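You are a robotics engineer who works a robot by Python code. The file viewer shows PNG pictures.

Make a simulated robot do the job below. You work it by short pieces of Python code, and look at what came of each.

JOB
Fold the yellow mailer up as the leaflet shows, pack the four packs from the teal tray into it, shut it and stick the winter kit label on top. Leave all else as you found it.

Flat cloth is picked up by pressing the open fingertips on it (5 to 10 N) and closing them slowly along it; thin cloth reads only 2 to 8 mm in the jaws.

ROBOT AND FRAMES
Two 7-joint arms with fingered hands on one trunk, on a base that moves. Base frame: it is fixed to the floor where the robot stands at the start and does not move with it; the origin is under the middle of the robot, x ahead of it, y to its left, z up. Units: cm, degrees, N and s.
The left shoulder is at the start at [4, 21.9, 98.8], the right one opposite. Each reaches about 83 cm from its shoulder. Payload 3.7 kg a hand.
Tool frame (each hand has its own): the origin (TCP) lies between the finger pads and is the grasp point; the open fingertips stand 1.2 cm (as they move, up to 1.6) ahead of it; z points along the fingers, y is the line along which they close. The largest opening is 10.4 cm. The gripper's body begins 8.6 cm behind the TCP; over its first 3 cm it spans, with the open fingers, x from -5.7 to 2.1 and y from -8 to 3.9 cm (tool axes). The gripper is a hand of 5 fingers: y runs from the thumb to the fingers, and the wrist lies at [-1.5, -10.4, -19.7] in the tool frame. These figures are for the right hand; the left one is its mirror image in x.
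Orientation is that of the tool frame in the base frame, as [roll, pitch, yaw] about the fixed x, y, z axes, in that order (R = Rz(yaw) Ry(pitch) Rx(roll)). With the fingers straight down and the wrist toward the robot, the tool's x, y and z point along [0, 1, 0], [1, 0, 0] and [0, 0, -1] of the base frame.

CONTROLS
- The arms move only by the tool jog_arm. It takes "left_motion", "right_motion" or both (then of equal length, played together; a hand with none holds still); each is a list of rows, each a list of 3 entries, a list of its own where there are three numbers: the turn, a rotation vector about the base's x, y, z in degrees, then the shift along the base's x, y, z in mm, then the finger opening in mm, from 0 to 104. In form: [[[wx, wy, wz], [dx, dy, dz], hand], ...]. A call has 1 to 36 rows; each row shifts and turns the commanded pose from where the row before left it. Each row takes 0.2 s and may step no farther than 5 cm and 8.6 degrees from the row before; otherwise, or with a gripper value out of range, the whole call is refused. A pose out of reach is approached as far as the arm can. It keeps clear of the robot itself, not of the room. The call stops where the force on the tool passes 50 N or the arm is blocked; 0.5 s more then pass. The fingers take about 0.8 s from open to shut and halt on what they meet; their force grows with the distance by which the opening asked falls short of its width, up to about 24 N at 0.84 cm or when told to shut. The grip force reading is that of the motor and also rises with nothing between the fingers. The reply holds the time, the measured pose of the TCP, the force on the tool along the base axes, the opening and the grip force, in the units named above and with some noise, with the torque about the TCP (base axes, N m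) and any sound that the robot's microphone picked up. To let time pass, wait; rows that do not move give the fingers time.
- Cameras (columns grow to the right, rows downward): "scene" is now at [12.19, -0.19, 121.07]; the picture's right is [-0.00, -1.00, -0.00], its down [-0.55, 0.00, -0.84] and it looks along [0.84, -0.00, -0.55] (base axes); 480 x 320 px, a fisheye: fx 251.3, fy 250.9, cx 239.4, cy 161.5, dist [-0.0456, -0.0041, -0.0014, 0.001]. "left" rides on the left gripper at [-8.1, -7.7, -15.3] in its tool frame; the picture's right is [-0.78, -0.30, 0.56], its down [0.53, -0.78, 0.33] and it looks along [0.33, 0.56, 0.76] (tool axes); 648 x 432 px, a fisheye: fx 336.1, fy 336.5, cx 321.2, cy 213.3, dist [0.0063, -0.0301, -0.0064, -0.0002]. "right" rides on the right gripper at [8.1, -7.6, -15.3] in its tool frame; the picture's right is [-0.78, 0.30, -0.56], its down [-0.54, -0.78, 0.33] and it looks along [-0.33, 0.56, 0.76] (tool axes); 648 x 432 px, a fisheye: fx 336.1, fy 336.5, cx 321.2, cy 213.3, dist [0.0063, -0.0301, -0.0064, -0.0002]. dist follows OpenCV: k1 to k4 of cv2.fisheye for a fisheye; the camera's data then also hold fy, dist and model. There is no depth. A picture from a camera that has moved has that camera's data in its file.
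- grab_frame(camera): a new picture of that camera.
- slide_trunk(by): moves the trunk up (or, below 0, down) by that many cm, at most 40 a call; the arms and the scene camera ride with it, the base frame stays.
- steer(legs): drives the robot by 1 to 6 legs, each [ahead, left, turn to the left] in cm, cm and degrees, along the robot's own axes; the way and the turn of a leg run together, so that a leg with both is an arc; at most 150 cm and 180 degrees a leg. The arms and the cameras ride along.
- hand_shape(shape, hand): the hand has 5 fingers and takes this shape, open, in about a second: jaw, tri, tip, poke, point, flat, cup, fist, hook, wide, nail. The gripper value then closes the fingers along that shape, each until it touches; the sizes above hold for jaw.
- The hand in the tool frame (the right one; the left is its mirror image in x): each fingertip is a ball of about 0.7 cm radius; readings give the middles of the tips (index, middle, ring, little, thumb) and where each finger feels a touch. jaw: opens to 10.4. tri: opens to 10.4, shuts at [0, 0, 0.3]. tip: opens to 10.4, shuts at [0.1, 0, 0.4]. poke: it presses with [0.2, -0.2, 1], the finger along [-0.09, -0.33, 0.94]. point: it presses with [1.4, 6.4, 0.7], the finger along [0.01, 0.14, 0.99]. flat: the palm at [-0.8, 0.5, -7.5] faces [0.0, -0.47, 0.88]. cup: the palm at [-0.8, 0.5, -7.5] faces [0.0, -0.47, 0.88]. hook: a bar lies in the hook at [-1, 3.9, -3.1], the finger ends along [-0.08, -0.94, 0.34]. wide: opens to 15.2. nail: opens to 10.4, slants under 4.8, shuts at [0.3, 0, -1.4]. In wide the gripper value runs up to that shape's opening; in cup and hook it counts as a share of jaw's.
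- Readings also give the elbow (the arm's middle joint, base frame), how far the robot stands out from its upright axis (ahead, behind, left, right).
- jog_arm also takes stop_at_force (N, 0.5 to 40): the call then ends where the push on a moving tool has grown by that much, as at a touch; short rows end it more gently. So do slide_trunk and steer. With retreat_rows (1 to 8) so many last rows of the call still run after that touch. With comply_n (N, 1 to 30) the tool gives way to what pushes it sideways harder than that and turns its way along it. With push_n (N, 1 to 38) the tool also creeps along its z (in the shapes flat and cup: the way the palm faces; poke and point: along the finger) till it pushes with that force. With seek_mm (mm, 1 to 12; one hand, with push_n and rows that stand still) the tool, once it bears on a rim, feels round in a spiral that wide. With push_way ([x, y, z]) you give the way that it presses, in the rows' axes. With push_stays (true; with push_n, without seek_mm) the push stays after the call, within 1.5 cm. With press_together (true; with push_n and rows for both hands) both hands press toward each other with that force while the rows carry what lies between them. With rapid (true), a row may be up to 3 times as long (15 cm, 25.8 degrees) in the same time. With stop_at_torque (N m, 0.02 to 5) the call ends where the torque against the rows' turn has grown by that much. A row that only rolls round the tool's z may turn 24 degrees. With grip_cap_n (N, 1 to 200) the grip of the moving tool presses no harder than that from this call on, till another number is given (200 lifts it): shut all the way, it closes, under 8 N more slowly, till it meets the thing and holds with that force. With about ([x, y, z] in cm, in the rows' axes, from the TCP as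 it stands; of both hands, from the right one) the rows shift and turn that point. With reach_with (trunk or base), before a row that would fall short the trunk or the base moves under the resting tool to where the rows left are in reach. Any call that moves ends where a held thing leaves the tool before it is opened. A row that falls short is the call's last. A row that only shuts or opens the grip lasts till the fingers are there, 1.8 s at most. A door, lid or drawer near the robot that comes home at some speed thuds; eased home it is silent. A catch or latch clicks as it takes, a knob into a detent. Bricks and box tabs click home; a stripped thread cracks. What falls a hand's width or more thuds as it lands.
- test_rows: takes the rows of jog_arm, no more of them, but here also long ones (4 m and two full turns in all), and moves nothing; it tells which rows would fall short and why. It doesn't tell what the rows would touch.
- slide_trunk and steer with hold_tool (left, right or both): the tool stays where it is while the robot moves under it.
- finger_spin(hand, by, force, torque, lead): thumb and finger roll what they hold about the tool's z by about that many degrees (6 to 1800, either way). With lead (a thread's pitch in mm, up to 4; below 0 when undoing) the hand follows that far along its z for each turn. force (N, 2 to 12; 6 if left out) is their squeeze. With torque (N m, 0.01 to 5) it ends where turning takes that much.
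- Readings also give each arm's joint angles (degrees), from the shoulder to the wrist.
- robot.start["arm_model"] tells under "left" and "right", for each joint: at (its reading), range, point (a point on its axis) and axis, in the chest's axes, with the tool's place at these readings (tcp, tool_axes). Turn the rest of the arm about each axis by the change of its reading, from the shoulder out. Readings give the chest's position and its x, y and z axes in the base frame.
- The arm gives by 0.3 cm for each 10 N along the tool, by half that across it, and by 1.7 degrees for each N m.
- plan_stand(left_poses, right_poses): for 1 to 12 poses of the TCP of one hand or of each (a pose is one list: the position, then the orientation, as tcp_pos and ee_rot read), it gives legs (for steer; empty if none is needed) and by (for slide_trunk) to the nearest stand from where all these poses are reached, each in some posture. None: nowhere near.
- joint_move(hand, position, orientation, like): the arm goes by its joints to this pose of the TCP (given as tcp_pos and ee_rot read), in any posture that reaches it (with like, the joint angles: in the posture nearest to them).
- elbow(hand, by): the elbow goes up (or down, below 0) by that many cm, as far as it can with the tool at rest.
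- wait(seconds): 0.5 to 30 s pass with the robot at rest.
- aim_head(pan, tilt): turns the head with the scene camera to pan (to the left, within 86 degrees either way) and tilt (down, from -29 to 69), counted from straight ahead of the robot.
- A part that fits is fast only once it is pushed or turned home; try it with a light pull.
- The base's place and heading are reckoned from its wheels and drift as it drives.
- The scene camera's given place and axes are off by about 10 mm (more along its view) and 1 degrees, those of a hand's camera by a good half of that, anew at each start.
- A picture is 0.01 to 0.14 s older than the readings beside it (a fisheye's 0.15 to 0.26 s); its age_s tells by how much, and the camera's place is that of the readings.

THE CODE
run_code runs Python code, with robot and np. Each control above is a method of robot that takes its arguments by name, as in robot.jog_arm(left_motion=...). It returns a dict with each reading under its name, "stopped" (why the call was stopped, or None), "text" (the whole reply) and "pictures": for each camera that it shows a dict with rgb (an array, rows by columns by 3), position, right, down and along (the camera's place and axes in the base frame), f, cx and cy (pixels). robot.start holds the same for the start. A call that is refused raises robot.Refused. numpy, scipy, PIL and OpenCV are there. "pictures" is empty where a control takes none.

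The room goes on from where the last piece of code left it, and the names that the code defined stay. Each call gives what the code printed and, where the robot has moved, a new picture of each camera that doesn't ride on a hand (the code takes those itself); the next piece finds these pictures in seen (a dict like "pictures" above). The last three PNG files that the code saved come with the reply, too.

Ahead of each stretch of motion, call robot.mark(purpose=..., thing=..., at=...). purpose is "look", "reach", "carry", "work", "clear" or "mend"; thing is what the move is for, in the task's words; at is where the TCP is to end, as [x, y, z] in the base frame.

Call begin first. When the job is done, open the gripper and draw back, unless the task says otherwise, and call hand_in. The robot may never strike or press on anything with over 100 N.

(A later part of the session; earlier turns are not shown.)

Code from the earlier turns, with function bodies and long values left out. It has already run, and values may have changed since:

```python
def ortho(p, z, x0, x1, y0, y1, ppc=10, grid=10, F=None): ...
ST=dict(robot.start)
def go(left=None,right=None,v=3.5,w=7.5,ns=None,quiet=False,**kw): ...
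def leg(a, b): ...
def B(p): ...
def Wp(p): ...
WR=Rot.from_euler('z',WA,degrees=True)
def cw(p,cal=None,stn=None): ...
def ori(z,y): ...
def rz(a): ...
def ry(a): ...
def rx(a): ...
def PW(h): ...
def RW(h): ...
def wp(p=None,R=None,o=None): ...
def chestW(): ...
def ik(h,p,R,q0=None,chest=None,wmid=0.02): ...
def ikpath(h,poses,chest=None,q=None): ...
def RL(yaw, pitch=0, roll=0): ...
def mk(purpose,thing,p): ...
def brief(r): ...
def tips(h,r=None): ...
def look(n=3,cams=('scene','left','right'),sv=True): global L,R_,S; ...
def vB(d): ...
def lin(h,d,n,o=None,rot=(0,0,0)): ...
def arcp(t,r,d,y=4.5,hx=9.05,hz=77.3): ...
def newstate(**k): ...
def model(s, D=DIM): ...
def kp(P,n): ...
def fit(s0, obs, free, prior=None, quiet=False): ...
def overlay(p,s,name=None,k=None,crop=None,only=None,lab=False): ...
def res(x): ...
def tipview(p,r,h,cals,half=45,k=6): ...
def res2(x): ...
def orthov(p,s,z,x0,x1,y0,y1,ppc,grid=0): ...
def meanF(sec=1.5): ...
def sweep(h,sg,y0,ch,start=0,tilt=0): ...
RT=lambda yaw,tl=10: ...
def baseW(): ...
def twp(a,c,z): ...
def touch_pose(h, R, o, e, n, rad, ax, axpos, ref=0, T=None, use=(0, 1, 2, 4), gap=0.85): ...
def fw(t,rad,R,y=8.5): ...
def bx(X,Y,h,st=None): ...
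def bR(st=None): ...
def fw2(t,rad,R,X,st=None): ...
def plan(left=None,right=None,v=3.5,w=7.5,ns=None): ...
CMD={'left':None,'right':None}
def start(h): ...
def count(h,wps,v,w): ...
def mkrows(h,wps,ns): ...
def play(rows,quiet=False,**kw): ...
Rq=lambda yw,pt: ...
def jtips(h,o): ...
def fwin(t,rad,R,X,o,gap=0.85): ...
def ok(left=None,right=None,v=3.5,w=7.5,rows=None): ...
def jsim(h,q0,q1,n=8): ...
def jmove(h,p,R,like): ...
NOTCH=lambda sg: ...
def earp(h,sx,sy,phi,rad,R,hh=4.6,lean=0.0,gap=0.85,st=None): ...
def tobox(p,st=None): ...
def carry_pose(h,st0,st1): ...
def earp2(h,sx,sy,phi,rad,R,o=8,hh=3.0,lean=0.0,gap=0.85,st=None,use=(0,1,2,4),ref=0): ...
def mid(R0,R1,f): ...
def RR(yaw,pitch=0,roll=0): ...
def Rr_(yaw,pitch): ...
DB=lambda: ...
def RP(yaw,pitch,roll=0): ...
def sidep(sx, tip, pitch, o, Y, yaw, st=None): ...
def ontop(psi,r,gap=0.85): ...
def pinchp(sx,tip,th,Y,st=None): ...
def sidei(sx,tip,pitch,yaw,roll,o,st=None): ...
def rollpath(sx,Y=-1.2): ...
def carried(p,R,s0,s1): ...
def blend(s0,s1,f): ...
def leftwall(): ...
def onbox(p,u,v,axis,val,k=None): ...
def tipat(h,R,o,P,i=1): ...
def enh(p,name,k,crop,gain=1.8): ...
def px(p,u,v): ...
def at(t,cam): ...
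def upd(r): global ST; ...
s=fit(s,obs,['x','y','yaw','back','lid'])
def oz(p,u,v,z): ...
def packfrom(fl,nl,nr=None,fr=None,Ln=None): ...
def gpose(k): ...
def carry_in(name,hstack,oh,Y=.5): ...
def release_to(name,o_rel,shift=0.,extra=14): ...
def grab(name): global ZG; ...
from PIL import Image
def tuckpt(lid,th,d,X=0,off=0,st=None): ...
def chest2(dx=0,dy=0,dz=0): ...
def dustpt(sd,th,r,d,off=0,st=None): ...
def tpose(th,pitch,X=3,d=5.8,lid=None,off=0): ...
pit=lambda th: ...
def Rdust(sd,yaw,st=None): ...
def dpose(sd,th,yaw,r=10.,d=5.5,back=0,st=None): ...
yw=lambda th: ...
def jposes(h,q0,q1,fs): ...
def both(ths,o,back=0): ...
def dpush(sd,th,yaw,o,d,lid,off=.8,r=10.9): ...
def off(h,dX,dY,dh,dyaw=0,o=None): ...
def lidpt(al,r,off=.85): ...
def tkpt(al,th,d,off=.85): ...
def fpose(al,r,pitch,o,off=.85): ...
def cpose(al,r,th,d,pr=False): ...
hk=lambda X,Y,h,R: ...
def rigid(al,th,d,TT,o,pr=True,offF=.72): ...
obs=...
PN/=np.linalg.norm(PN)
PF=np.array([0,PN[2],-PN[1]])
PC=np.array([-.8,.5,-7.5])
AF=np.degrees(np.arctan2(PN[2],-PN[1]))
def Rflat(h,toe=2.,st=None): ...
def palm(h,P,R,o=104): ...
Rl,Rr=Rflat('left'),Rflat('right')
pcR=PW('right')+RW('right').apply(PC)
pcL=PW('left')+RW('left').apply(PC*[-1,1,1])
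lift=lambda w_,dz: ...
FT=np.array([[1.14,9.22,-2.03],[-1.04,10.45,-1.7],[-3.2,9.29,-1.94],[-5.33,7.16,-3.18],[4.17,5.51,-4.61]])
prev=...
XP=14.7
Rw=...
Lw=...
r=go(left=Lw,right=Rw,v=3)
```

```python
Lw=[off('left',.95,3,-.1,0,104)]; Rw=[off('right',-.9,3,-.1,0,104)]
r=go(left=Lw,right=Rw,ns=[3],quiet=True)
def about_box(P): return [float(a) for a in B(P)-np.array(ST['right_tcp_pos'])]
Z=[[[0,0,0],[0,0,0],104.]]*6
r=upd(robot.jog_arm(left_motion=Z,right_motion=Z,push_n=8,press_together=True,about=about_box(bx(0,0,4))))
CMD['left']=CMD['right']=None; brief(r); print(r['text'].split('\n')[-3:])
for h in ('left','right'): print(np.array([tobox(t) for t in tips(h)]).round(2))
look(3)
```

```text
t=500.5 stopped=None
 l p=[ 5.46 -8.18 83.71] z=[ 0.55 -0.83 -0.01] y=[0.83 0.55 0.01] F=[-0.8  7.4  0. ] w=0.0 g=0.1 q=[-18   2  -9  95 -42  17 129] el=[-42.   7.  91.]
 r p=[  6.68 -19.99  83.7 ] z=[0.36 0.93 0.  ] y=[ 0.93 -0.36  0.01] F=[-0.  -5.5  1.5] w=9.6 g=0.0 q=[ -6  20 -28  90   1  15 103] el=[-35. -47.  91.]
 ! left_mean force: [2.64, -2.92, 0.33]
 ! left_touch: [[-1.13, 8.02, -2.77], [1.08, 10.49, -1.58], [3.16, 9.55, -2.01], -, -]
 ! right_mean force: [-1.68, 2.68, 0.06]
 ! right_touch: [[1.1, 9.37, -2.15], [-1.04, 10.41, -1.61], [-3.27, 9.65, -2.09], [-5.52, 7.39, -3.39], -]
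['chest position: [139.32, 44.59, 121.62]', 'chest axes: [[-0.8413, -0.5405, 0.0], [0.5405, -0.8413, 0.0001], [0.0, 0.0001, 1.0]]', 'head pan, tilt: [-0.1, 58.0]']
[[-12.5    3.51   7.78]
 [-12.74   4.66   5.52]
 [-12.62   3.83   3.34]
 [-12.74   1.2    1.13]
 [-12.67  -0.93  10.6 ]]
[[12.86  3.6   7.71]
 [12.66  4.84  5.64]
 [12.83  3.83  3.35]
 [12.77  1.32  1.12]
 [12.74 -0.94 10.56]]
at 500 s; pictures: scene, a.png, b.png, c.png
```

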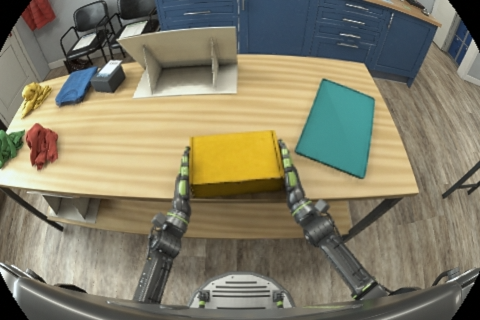

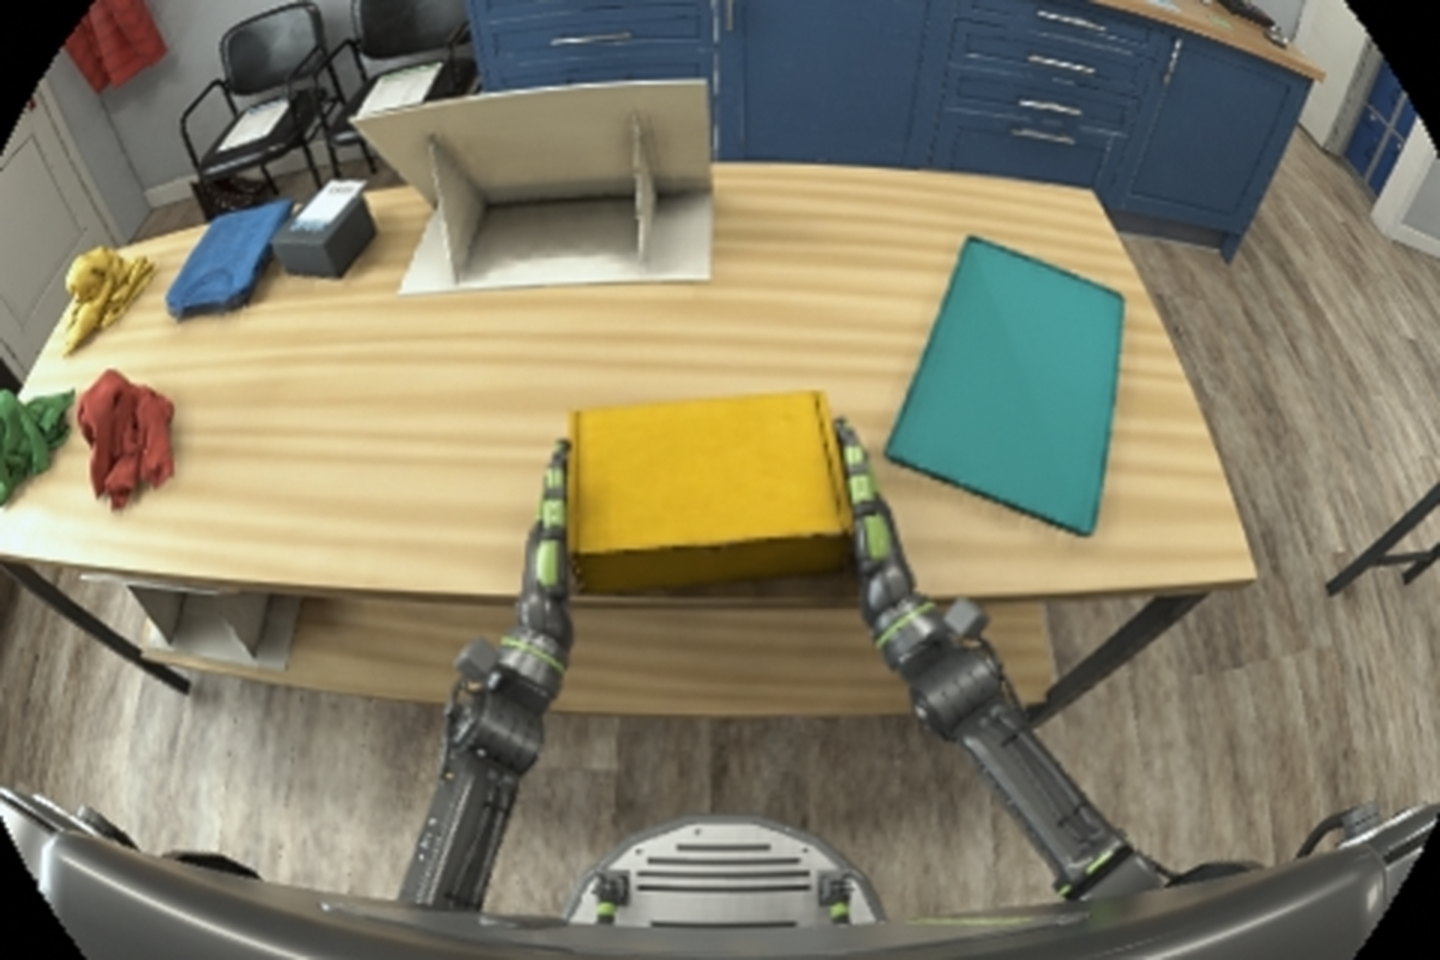

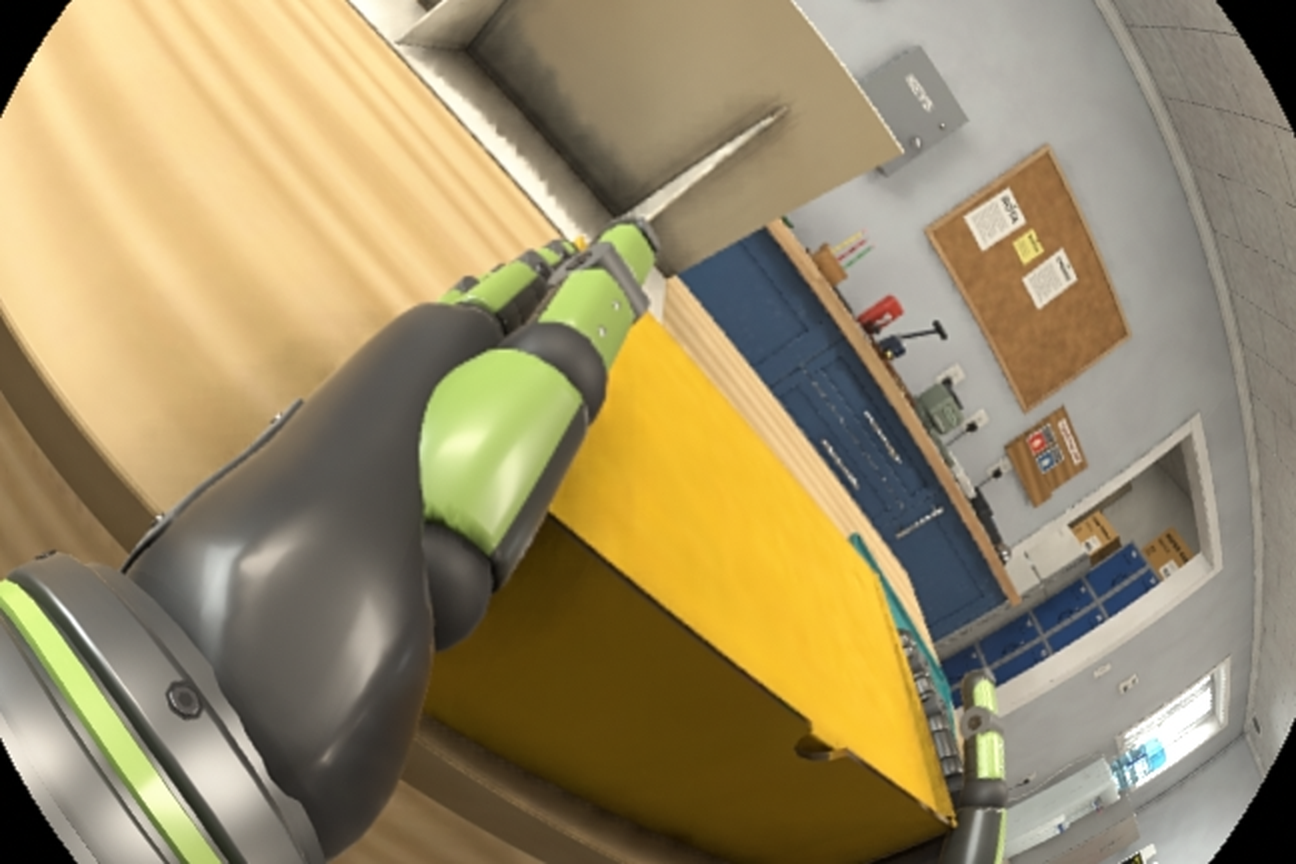

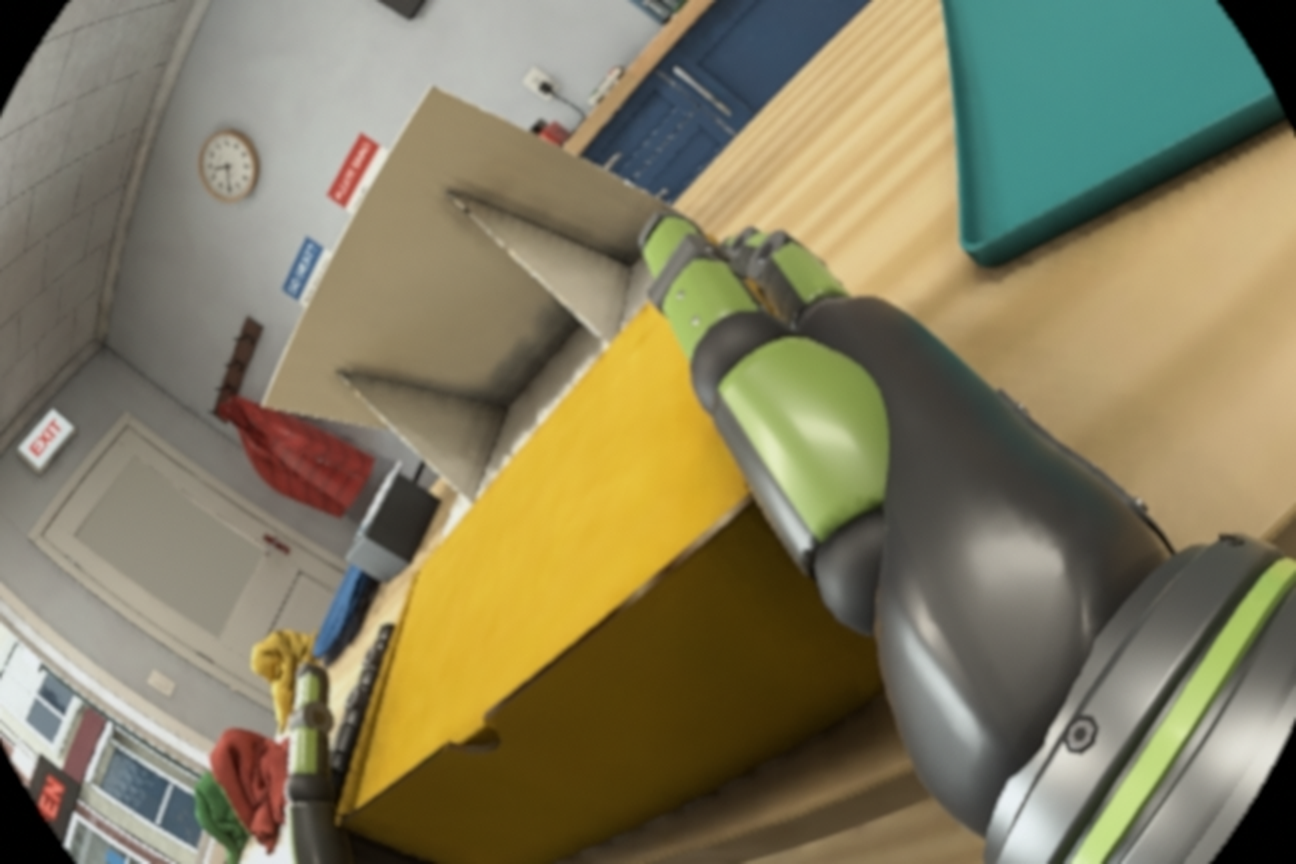

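```python
def boxrows(d,yaw,n,z0=0):
    return [[[0,0,0],[0,0,0],104.]]*z0+[[vB(np.array([0,0,yaw])/n),vB(np.array(d,float)*10/n),104.] for _ in range(n)]
mk('carry','shut mailer, round to the label side of the bench',[60.5,-34,84])
BOXC=bx(0,0,4); REL=RW('right').inv().apply(BOXC-PW('right')); RELR=RW('right').inv()*rz(s['yaw'])
rows=boxrows([0,0,3],0,3,2)
r=upd(robot.jog_arm(left_motion=rows,right_motion=rows,push_n=11,press_together=True,about=about_box(BOXC)))
CMD['left']=CMD['right']=None; brief(r)
def held(st=None):
    st=dict(st or s); c=PW('right')+RW('right').apply(REL); e=(RW('right')*RELR).as_euler('ZXY',degrees=True)
    st.update(x=c[0],y=c[1],z=c[2]-4,yaw=e[0],rx=e[1],ry=e[2]); return st
look(3); st=held()
overlay(S,st,'a.png',only=('lid','soL','front','soR'));overlay(L,st,'b.png',only=('lid','front')); overlay(R_,st,'c.png',only=('lid','front'));
```

```text
t=502.0 stopped=None
 l p=[ 5.39 -8.29 86.49] z=[ 0.56 -0.83 -0.02] y=[ 0.83  0.56 -0.  ] F=[-1.1  9.   0. ] w=0.0 g=0.1 q=[-19   6 -13 102 -42   9 132] el=[-43.   9.  91.]
 r p=[  6.74 -19.97  86.56] z=[ 0.37  0.93 -0.01] y=[ 0.93 -0.37  0.  ] F=[ 0.5 -9.8 -2. ] w=0.0 g=0.0 q=[ -8  20 -27  97   1   9 103] el=[-35. -48.  92.]
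 ! left_touch: [-, [1.1, 10.54, -1.76], [3.29, 9.64, -2.11], [5.51, 7.36, -3.13], -]
 ! right_touch: [[1.07, 9.48, -2.1], [-1.05, 10.38, -1.57], [-3.31, 9.66, -2.07], [-5.54, 7.31, -3.29], -]
at 502 s; pictures: scene, a.png, b.png, c.png
```

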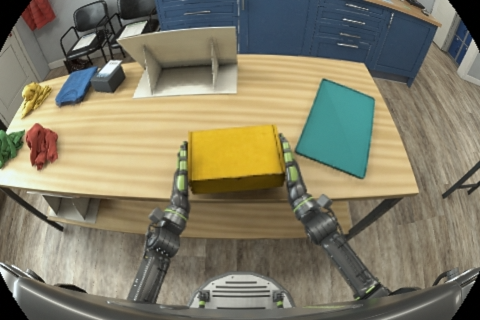

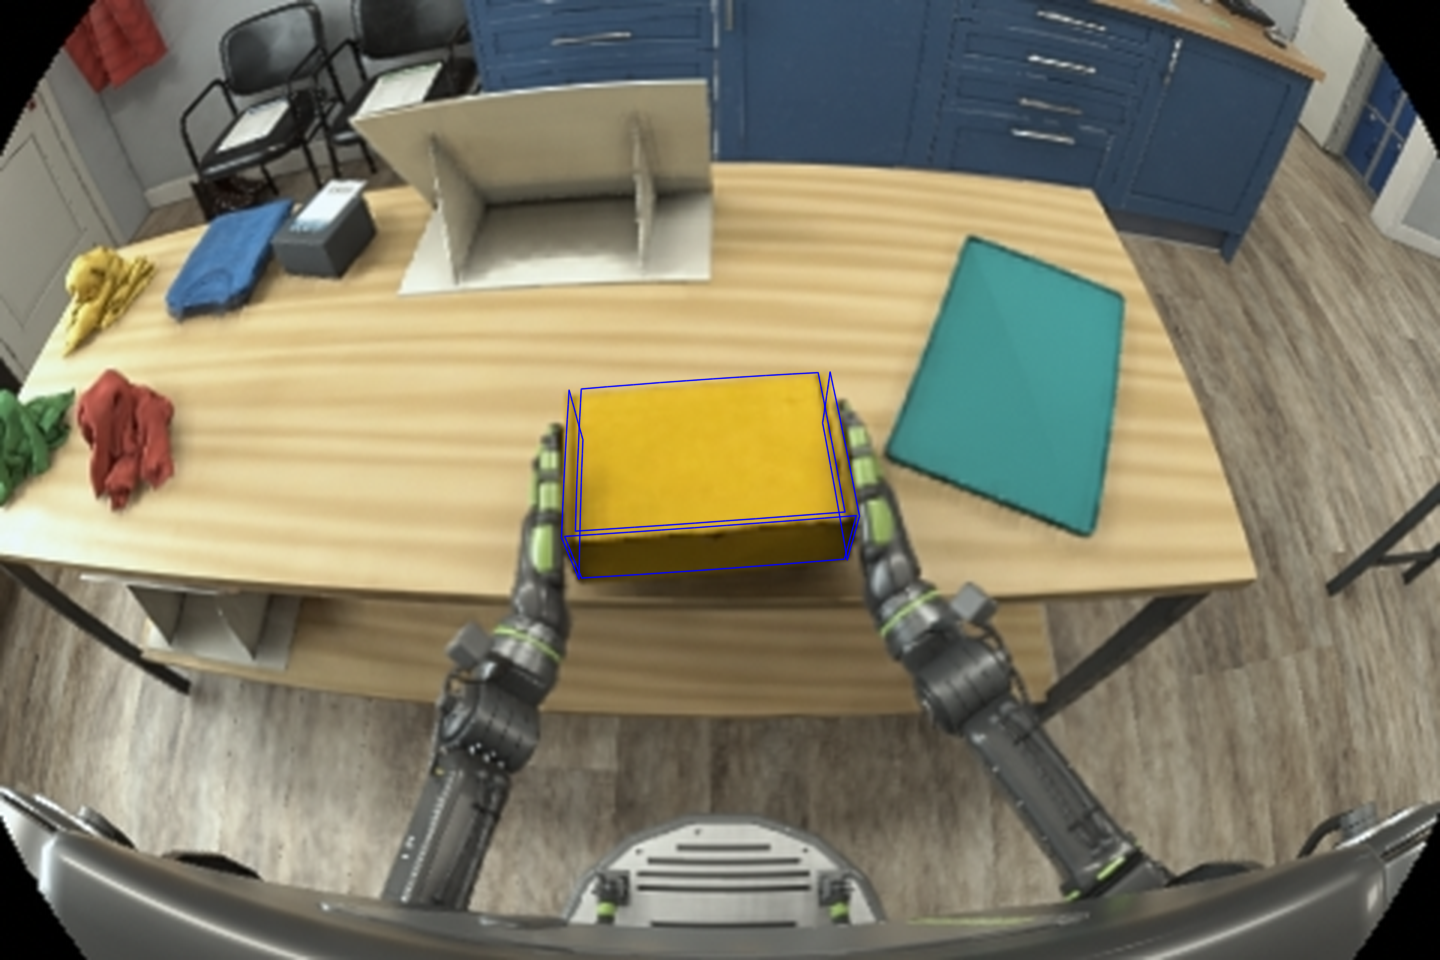

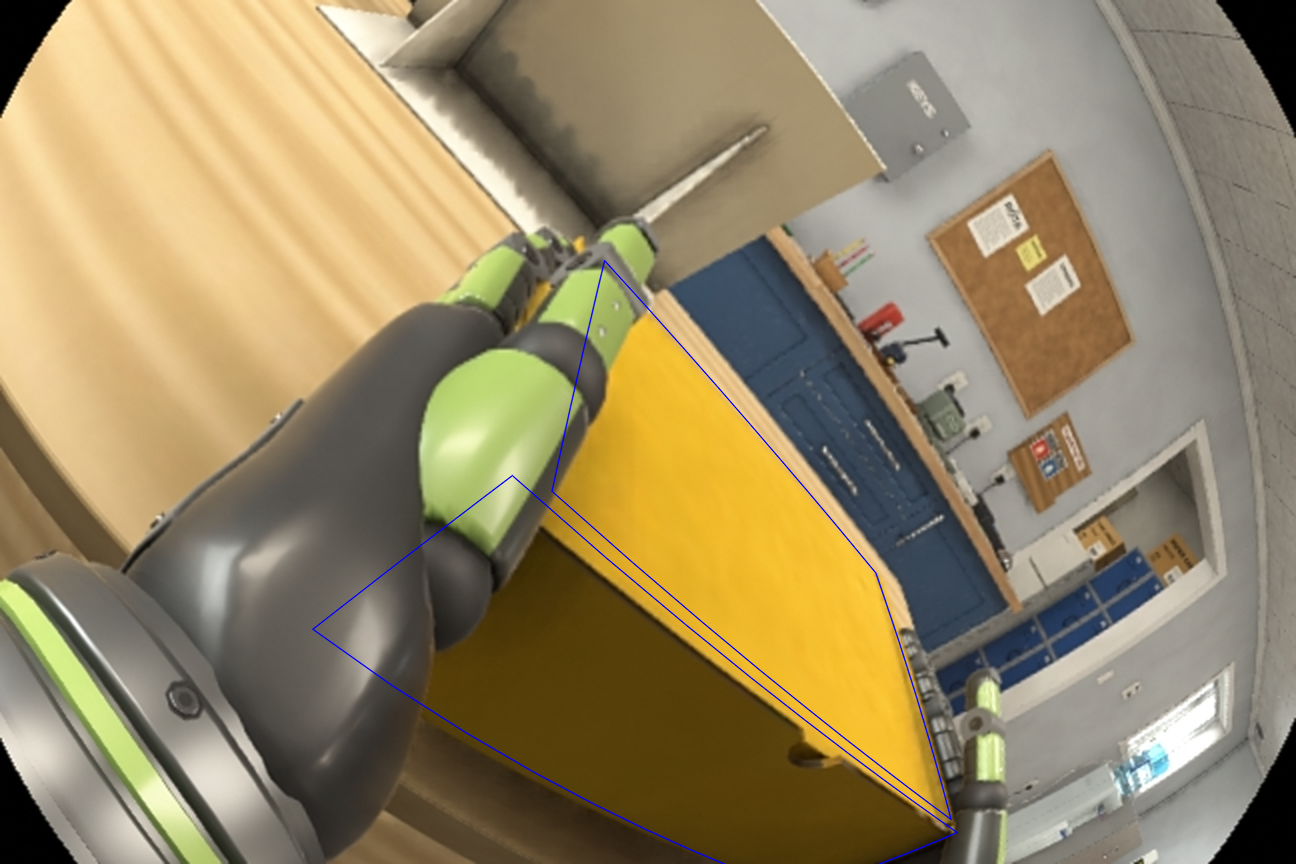

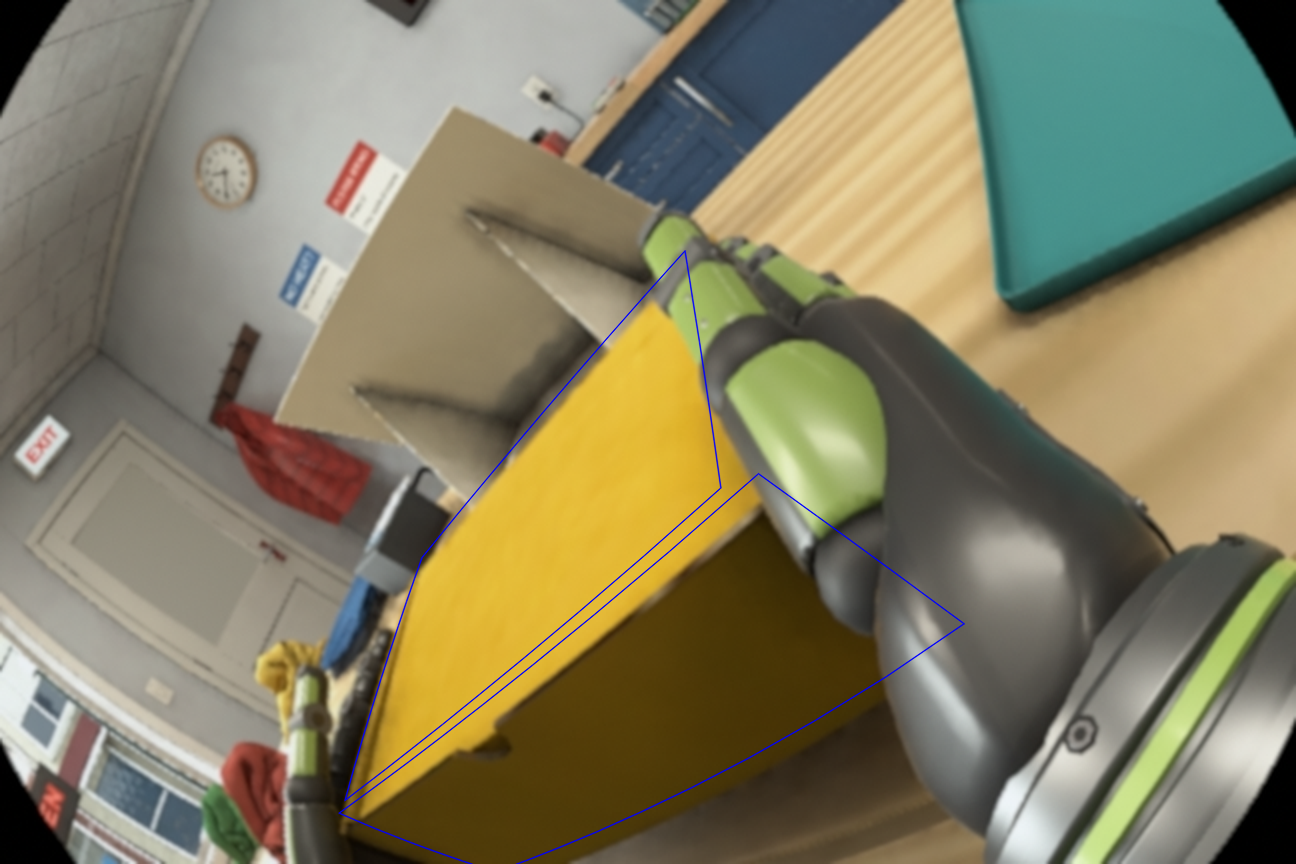

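```python
print('side table foot',oz(S,1332,590,0).round(0),'bench leg foot',oz(S,1015,733,0).round(0),'bench corner',oz(S,1255,578,77).round(1))
st=held(); c=np.array([st['x'],st['y'],st['z']+4]); bw=baseW()
rows=boxrows([-1.5,(bw[1]+.6)-c[1],5],(bw[2]-90)-st['yaw'],4)
r=upd(robot.jog_arm(left_motion=rows,right_motion=rows,push_n=11,press_together=True,about=about_box(c))); brief(r)
look(2,sv=False); Lc0,Rc0=L,R_
way=[baseW(),(-35.5,-75.5,0.),(0.5,-111.5,90.)]
legs=[leg(np.array(a),np.array(b)) for a,b in zip(way,way[1:])]; print(legs, ST['stands out'])
if abs(r['left_ft_force'][0])+abs(r['left_ft_force'][1])>7 and not r['stopped']:
    r=upd(robot.steer(legs=legs)); brief(r); print(baseW())
CMD['left']=CMD['right']=None
look(3); st=held()
overlay(S,st,'a.png',only=('lid','soL','front','soR'));overlay(L,st,'b.png',only=('lid','front')); overlay(R_,st,'c.png',only=('lid','front'));
```

```text
side table foot [  29. -178.    0.] bench leg foot [  4. -72.   0.] bench corner [  1.  -75.6  77. ]
t=503.3 stopped=None
 l p=[ 4.3  -9.15 91.67] z=[ 0.5  -0.86 -0.01] y=[0.86 0.5  0.  ] F=[ 0.2 11.3 -0.7] w=0.0 g=0.1 q=[-17  16 -21 113 -38  -2 136] el=[-42.  14.  92.]
 r p=[  4.73 -20.88  91.58] z=[ 0.44  0.9  -0.01] y=[ 0.9  -0.44  0.  ] F=[ -0.1 -11.4  -1.6] w=0.0 g=0.1 q=[-16  18 -22 112   0   0 100] el=[-40. -47.  92.]
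 ! left_touch: [[-1.04, 9.27, -2.03], [1.06, 10.4, -1.63], [3.3, 9.55, -2.05], [5.53, 7.32, -3.2], -]
 ! right_touch: [[1.03, 9.52, -2.09], [-0.98, 10.38, -1.6], [-3.3, 9.55, -2.09], [-5.46, 7.29, -3.19], -]
[[2.24, -59.94, -0.8], [0.0, -56.55, 90.0]] [51.9, 30.4, 36.9, 38.0]
t=543.7 stopped=None
 l p=[ -5.61 -69.12  91.61] z=[ 0.87  0.49 -0.01] y=[-0.49  0.87  0.  ] F=[-11.2  -0.8  -0.8] w=0.0 g=0.2 q=[-17  16 -21 113 -38  -2 136] el=[ -30. -115.   92.]
 r p=[  6.15 -68.9   91.38] z=[-0.89  0.46 -0.01] y=[0.46 0.89 0.  ] F=[11.8  0.4 -1.6] w=9.6 g=0.0 q=[-16  18 -21 112   0   0 100] el=[  32. -114.   92.]
 ! left_touch: [[-0.82, 9.76, -2.04], [1.1, 10.47, -1.66], [3.25, 9.56, -2.16], -, -]
 ! right_touch: [[1.0, 9.56, -1.89], [-1.11, 10.32, -1.55], [-3.27, 9.47, -1.83], [-5.53, 7.18, -2.9], -]
 ! cut short: leg 2
(np.float64(0.0013636360608819955), np.float64(-111.27288232657855), 90.0)
at 544 s; pictures: scene, a.png, b.png, c.png
```

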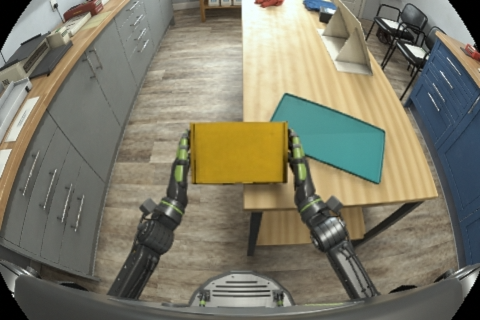

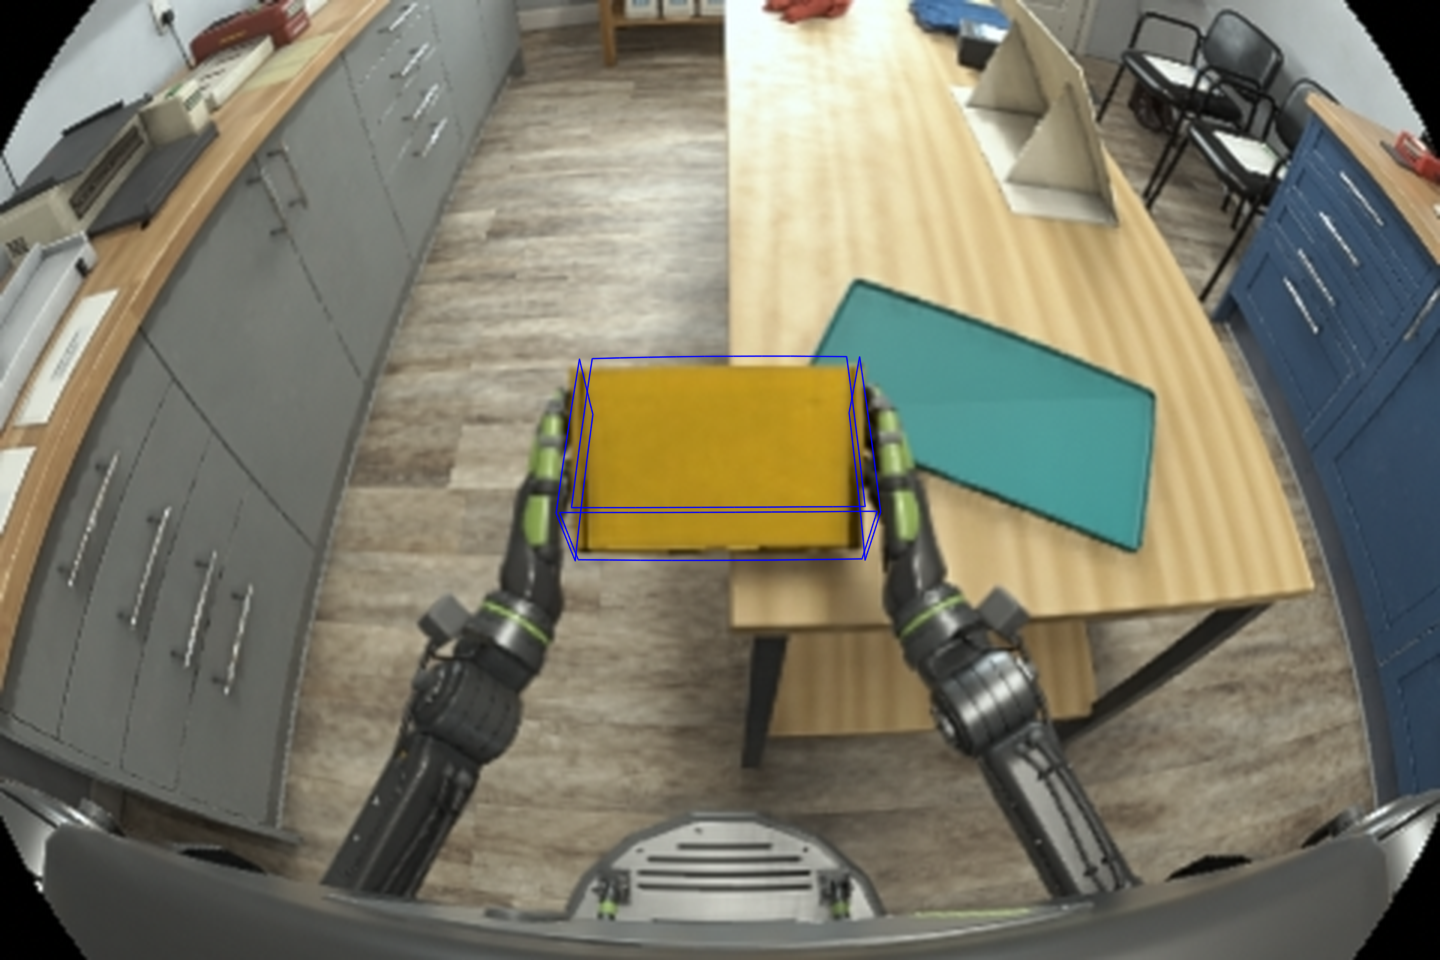

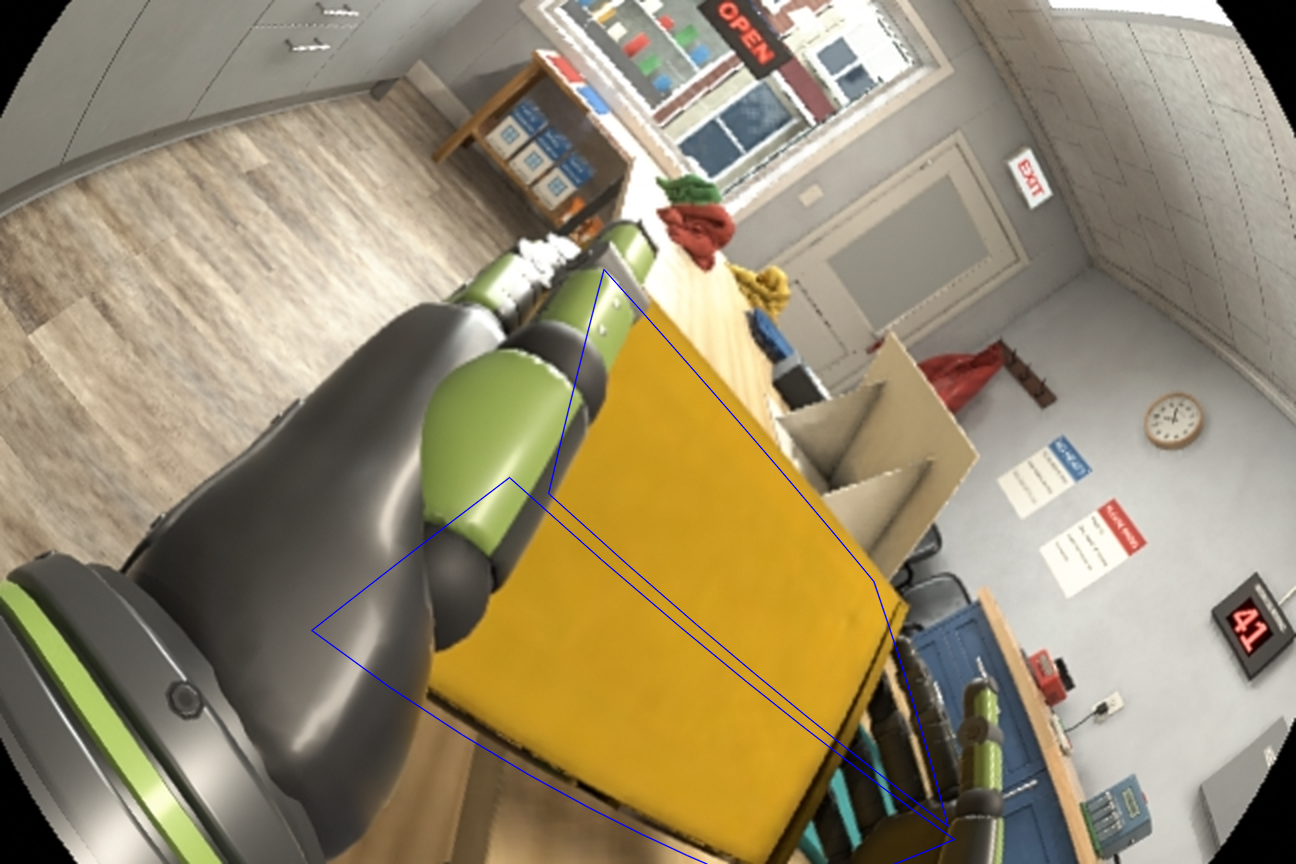

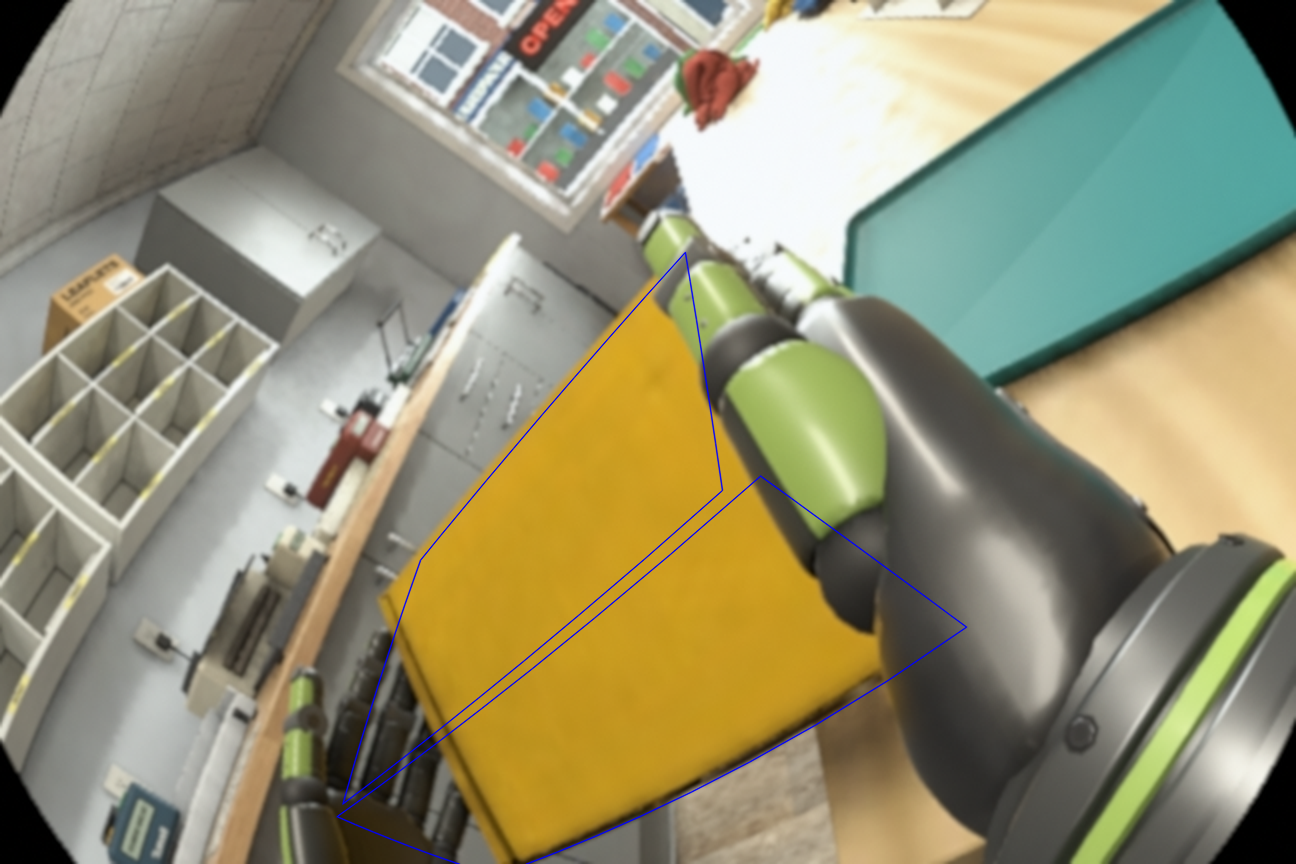

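```python
print(r['text'].split('\n')[0]); print([l for l in r['text'].split('\n') if 'cut' in l or 'leg' in l or 'heard' in l])
obs=[(S,('soL',2),570,367),(S,('soR',2),866,367),(S,('soL',1),577,551),(S,('soR',1),866,549),
(L,('soR',2),908,604),(R_,('soL',2),380,599)]
st=held(); sh=fit(dict(st,rx=35),obs,['x','y','z','yaw','rx','ry'])
print(st['x'],st['y'],st['z'])
overlay(S,sh,'a.png',only=('lid','soL','front','soR'));overlay(L,sh,'b.png',only=('lid','front','soR'))
def inbox(p,st): return (rz(st['yaw'])*rx(st['rx'])*ry(st['ry'])).inv().apply(np.array(p)-[st['x'],st['y'],st['z']])
for h in ('left','right'): print(np.array([inbox(t,sh) for t in tips(h)]).round(2))
print(model(sh)['floor'][4].round(1))
print('corners',oz(S,731,628,77).round(1),oz(S,1313,589,77).round(1),'tray',oz(S,858,279,78.3).round(1),oz(S,1157,392,78.3).round(1),oz(S,1141,550,78.3).round(1),'leaflet',oz(S,1012,214,77).round(1),oz(S,1118,226,77).round(1),'far edge',oz(S,726,50,77).round(1))
Image.fromarray(ortho(cw(S),77.0,-25,85,-90,0,10,10)).save('c.png')
```

```text
time: 543.7
['cut short: leg 2']
{'x': 0.1, 'y': -61.0, 'z': 82.9, 'yaw': 0.8, 'rx': 36.9, 'ry': -0.1}
res [1.3 1.8 1.2 0.8 0.4 2.3]
0.21953446724913572 -65.0872521035041 84.78354145852948
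[[-12.68   5.42   8.49]
 [-12.88   4.87   5.93]
 [-12.84   2.67   4.8 ]
 [-13.07  -0.52   4.5 ]
 [-12.63   3.45  13.37]]
[[12.53  5.27  8.2 ]
 [12.51  4.8   5.76]
 [12.56  2.76  4.5 ]
 [12.6  -0.59  4.2 ]
 [12.71  3.44 13.22]]
[[-11.9 -67.3  78.3]
 [ 12.3 -66.9  78.3]
 [ 12.1 -54.7  87.5]
 [-12.1 -55.   87.5]]
corners [  1.1 -75.7  77. ] [ 70.8 -75.7  77. ] tray [ 17.2 -31.3  78.3] [ 54.  -48.2  78.3] [ 44.  -69.7  78.3] leaflet [ 43.6 -13.1  77. ] [ 62.8 -12.7  77. ] far edge [ 1.4 41.6 77. ]
at 544 s; pictures: a.png, b.png, c.png
```

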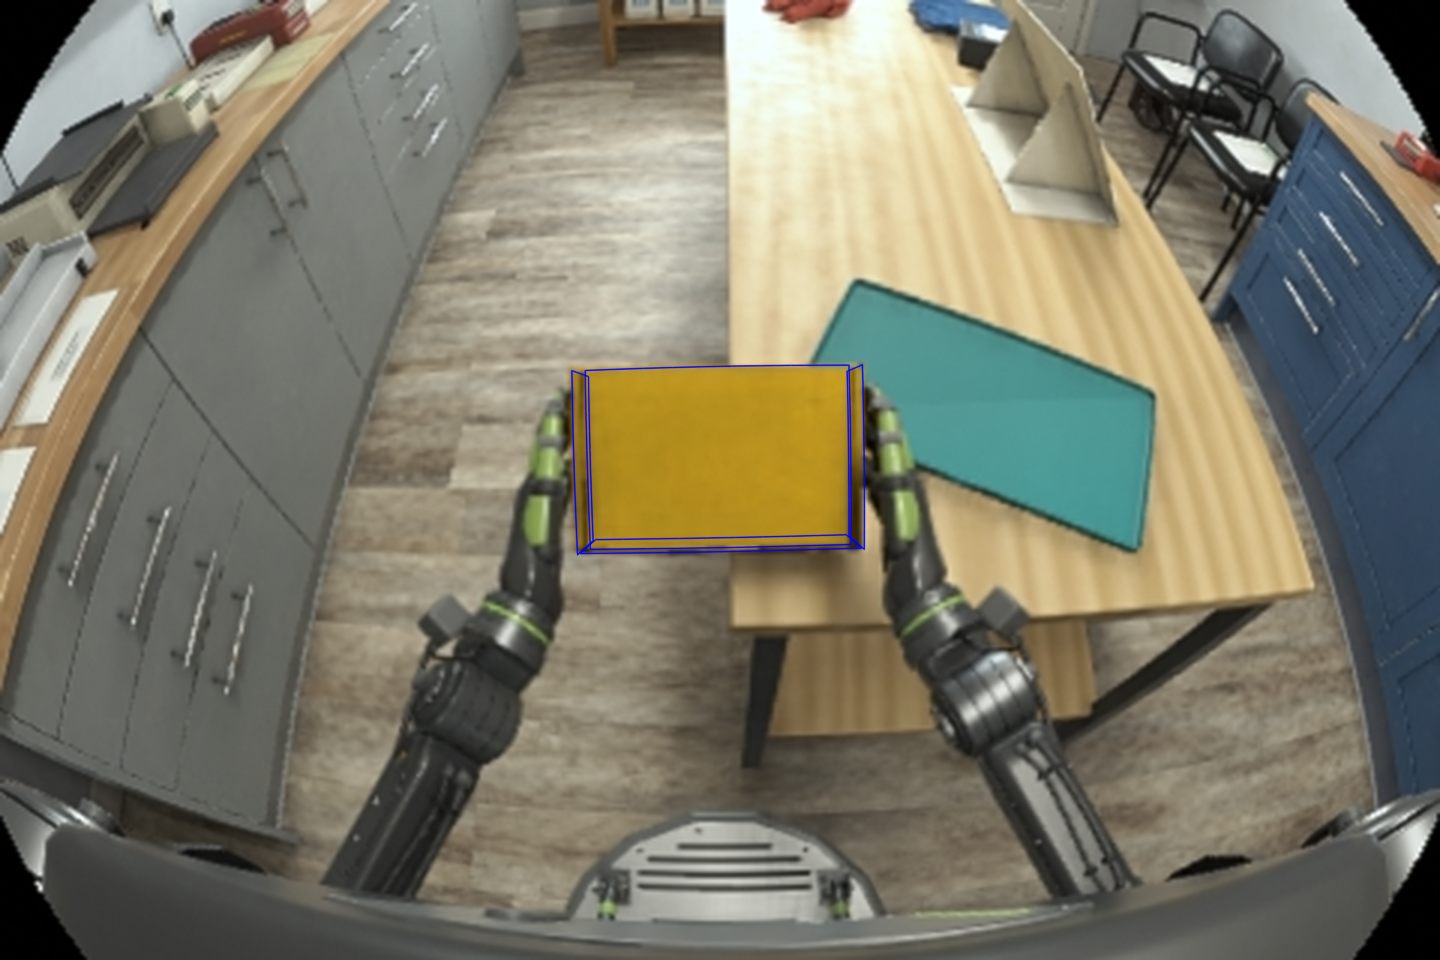

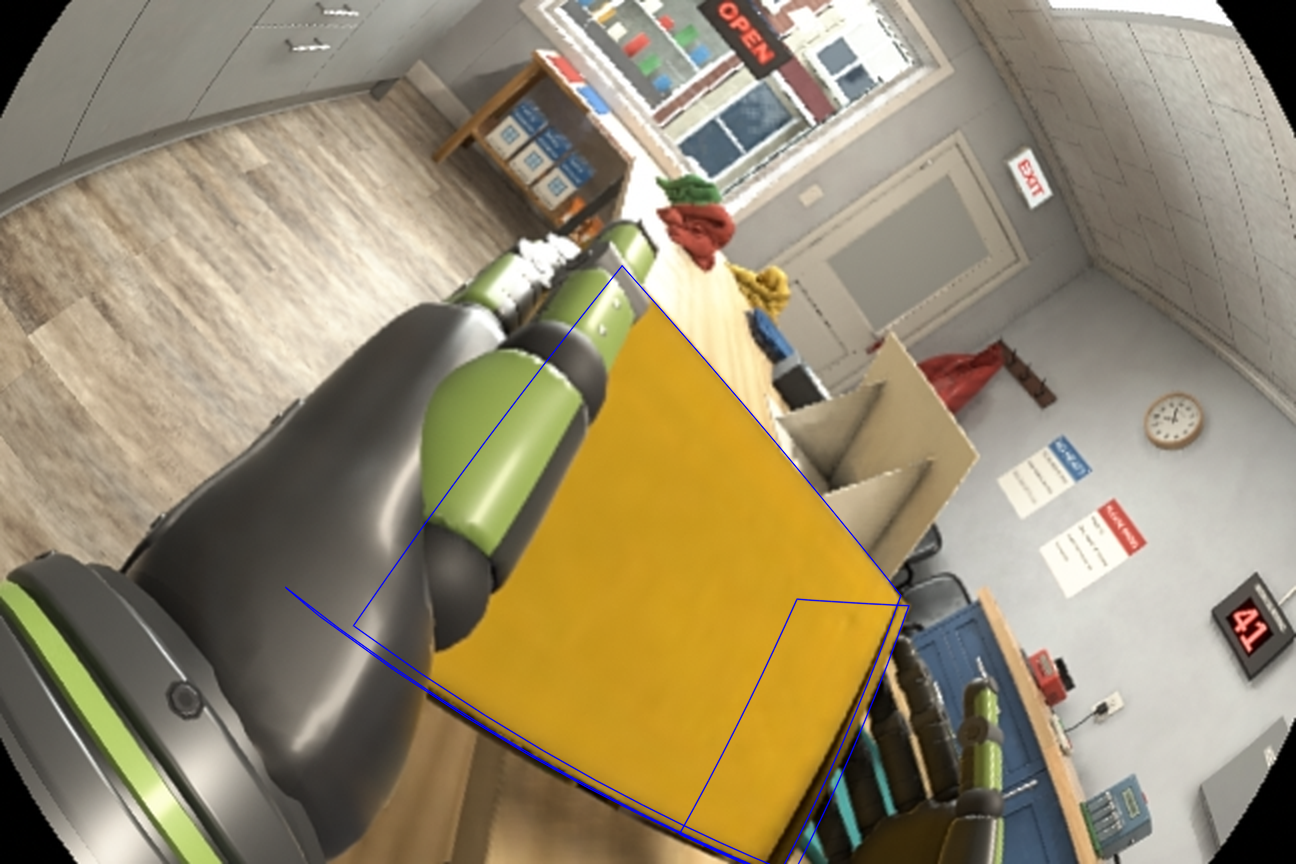

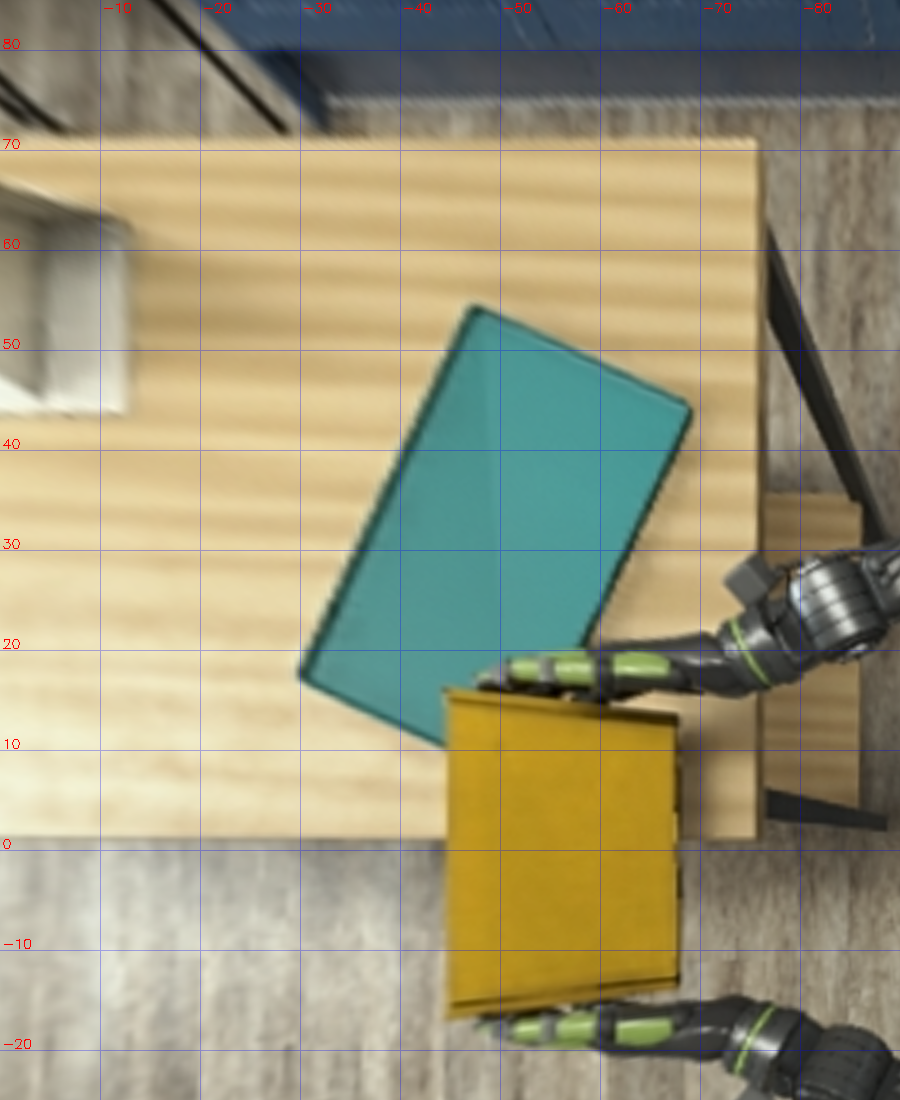

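```python
def rr(d,n): return [[[0,0,0],vB(np.array(d,float)*10/n),104.] for _ in range(n)]
rows=rr([3.5,-3,.6],2)+rr([3.6,-3,-.9],2)+rr([0,0,-.85],1)+rr([0,1.4,-1.8],2)+rr([0,.8,-1.8],2)+rr([0,.3,-2.0],3)
print(robot.test_rows(left_motion=rows,right_motion=rows)['text'][:200])
rows2=rows+rr([0,-4.7,-1.2],2)+rr([0,3,12],4)
print(robot.test_rows(left_motion=rows2,right_motion=rows2)['text'][:300])
print(tips('left').round(1),tips('right').round(1))
```

```text
every row is in reach
left fingertips at the last pose, as now bent (base frame): [[85.6, 69.7, 86.2], [86.3, 68.9, 83.9], [85.8, 69.8, 81.7], [84.7, 71.9, 79.5], [83.1, 73.5, 89.0]]
right fingertips 
every row is in reach
left fingertips at the last pose, as now bent (base frame): [[84.7, 71.2, 97.0], [85.4, 70.3, 94.7], [84.9, 71.2, 92.5], [83.8, 73.4, 90.3], [82.2, 75.0, 99.8]]
right fingertips at the last pose, as now bent (base frame): [[63.5, 57.5, 96.8], [64.1, 56.7, 94.5], [63.6, 57.4, 92
[[-12.6 -61.9  92.9]
 [-12.8 -60.8  90.5]
 [-12.7 -61.9  88.3]
 [-12.9 -64.3  86.2]
 [-12.5 -66.4  95.7]] [[ 12.6 -61.5  92.7]
 [ 12.6 -60.4  90.4]
 [ 12.7 -61.3  88.2]
 [ 12.7 -63.8  85.9]
 [ 12.9 -66.   95.6]]
at 544 s; pictures: scene
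```

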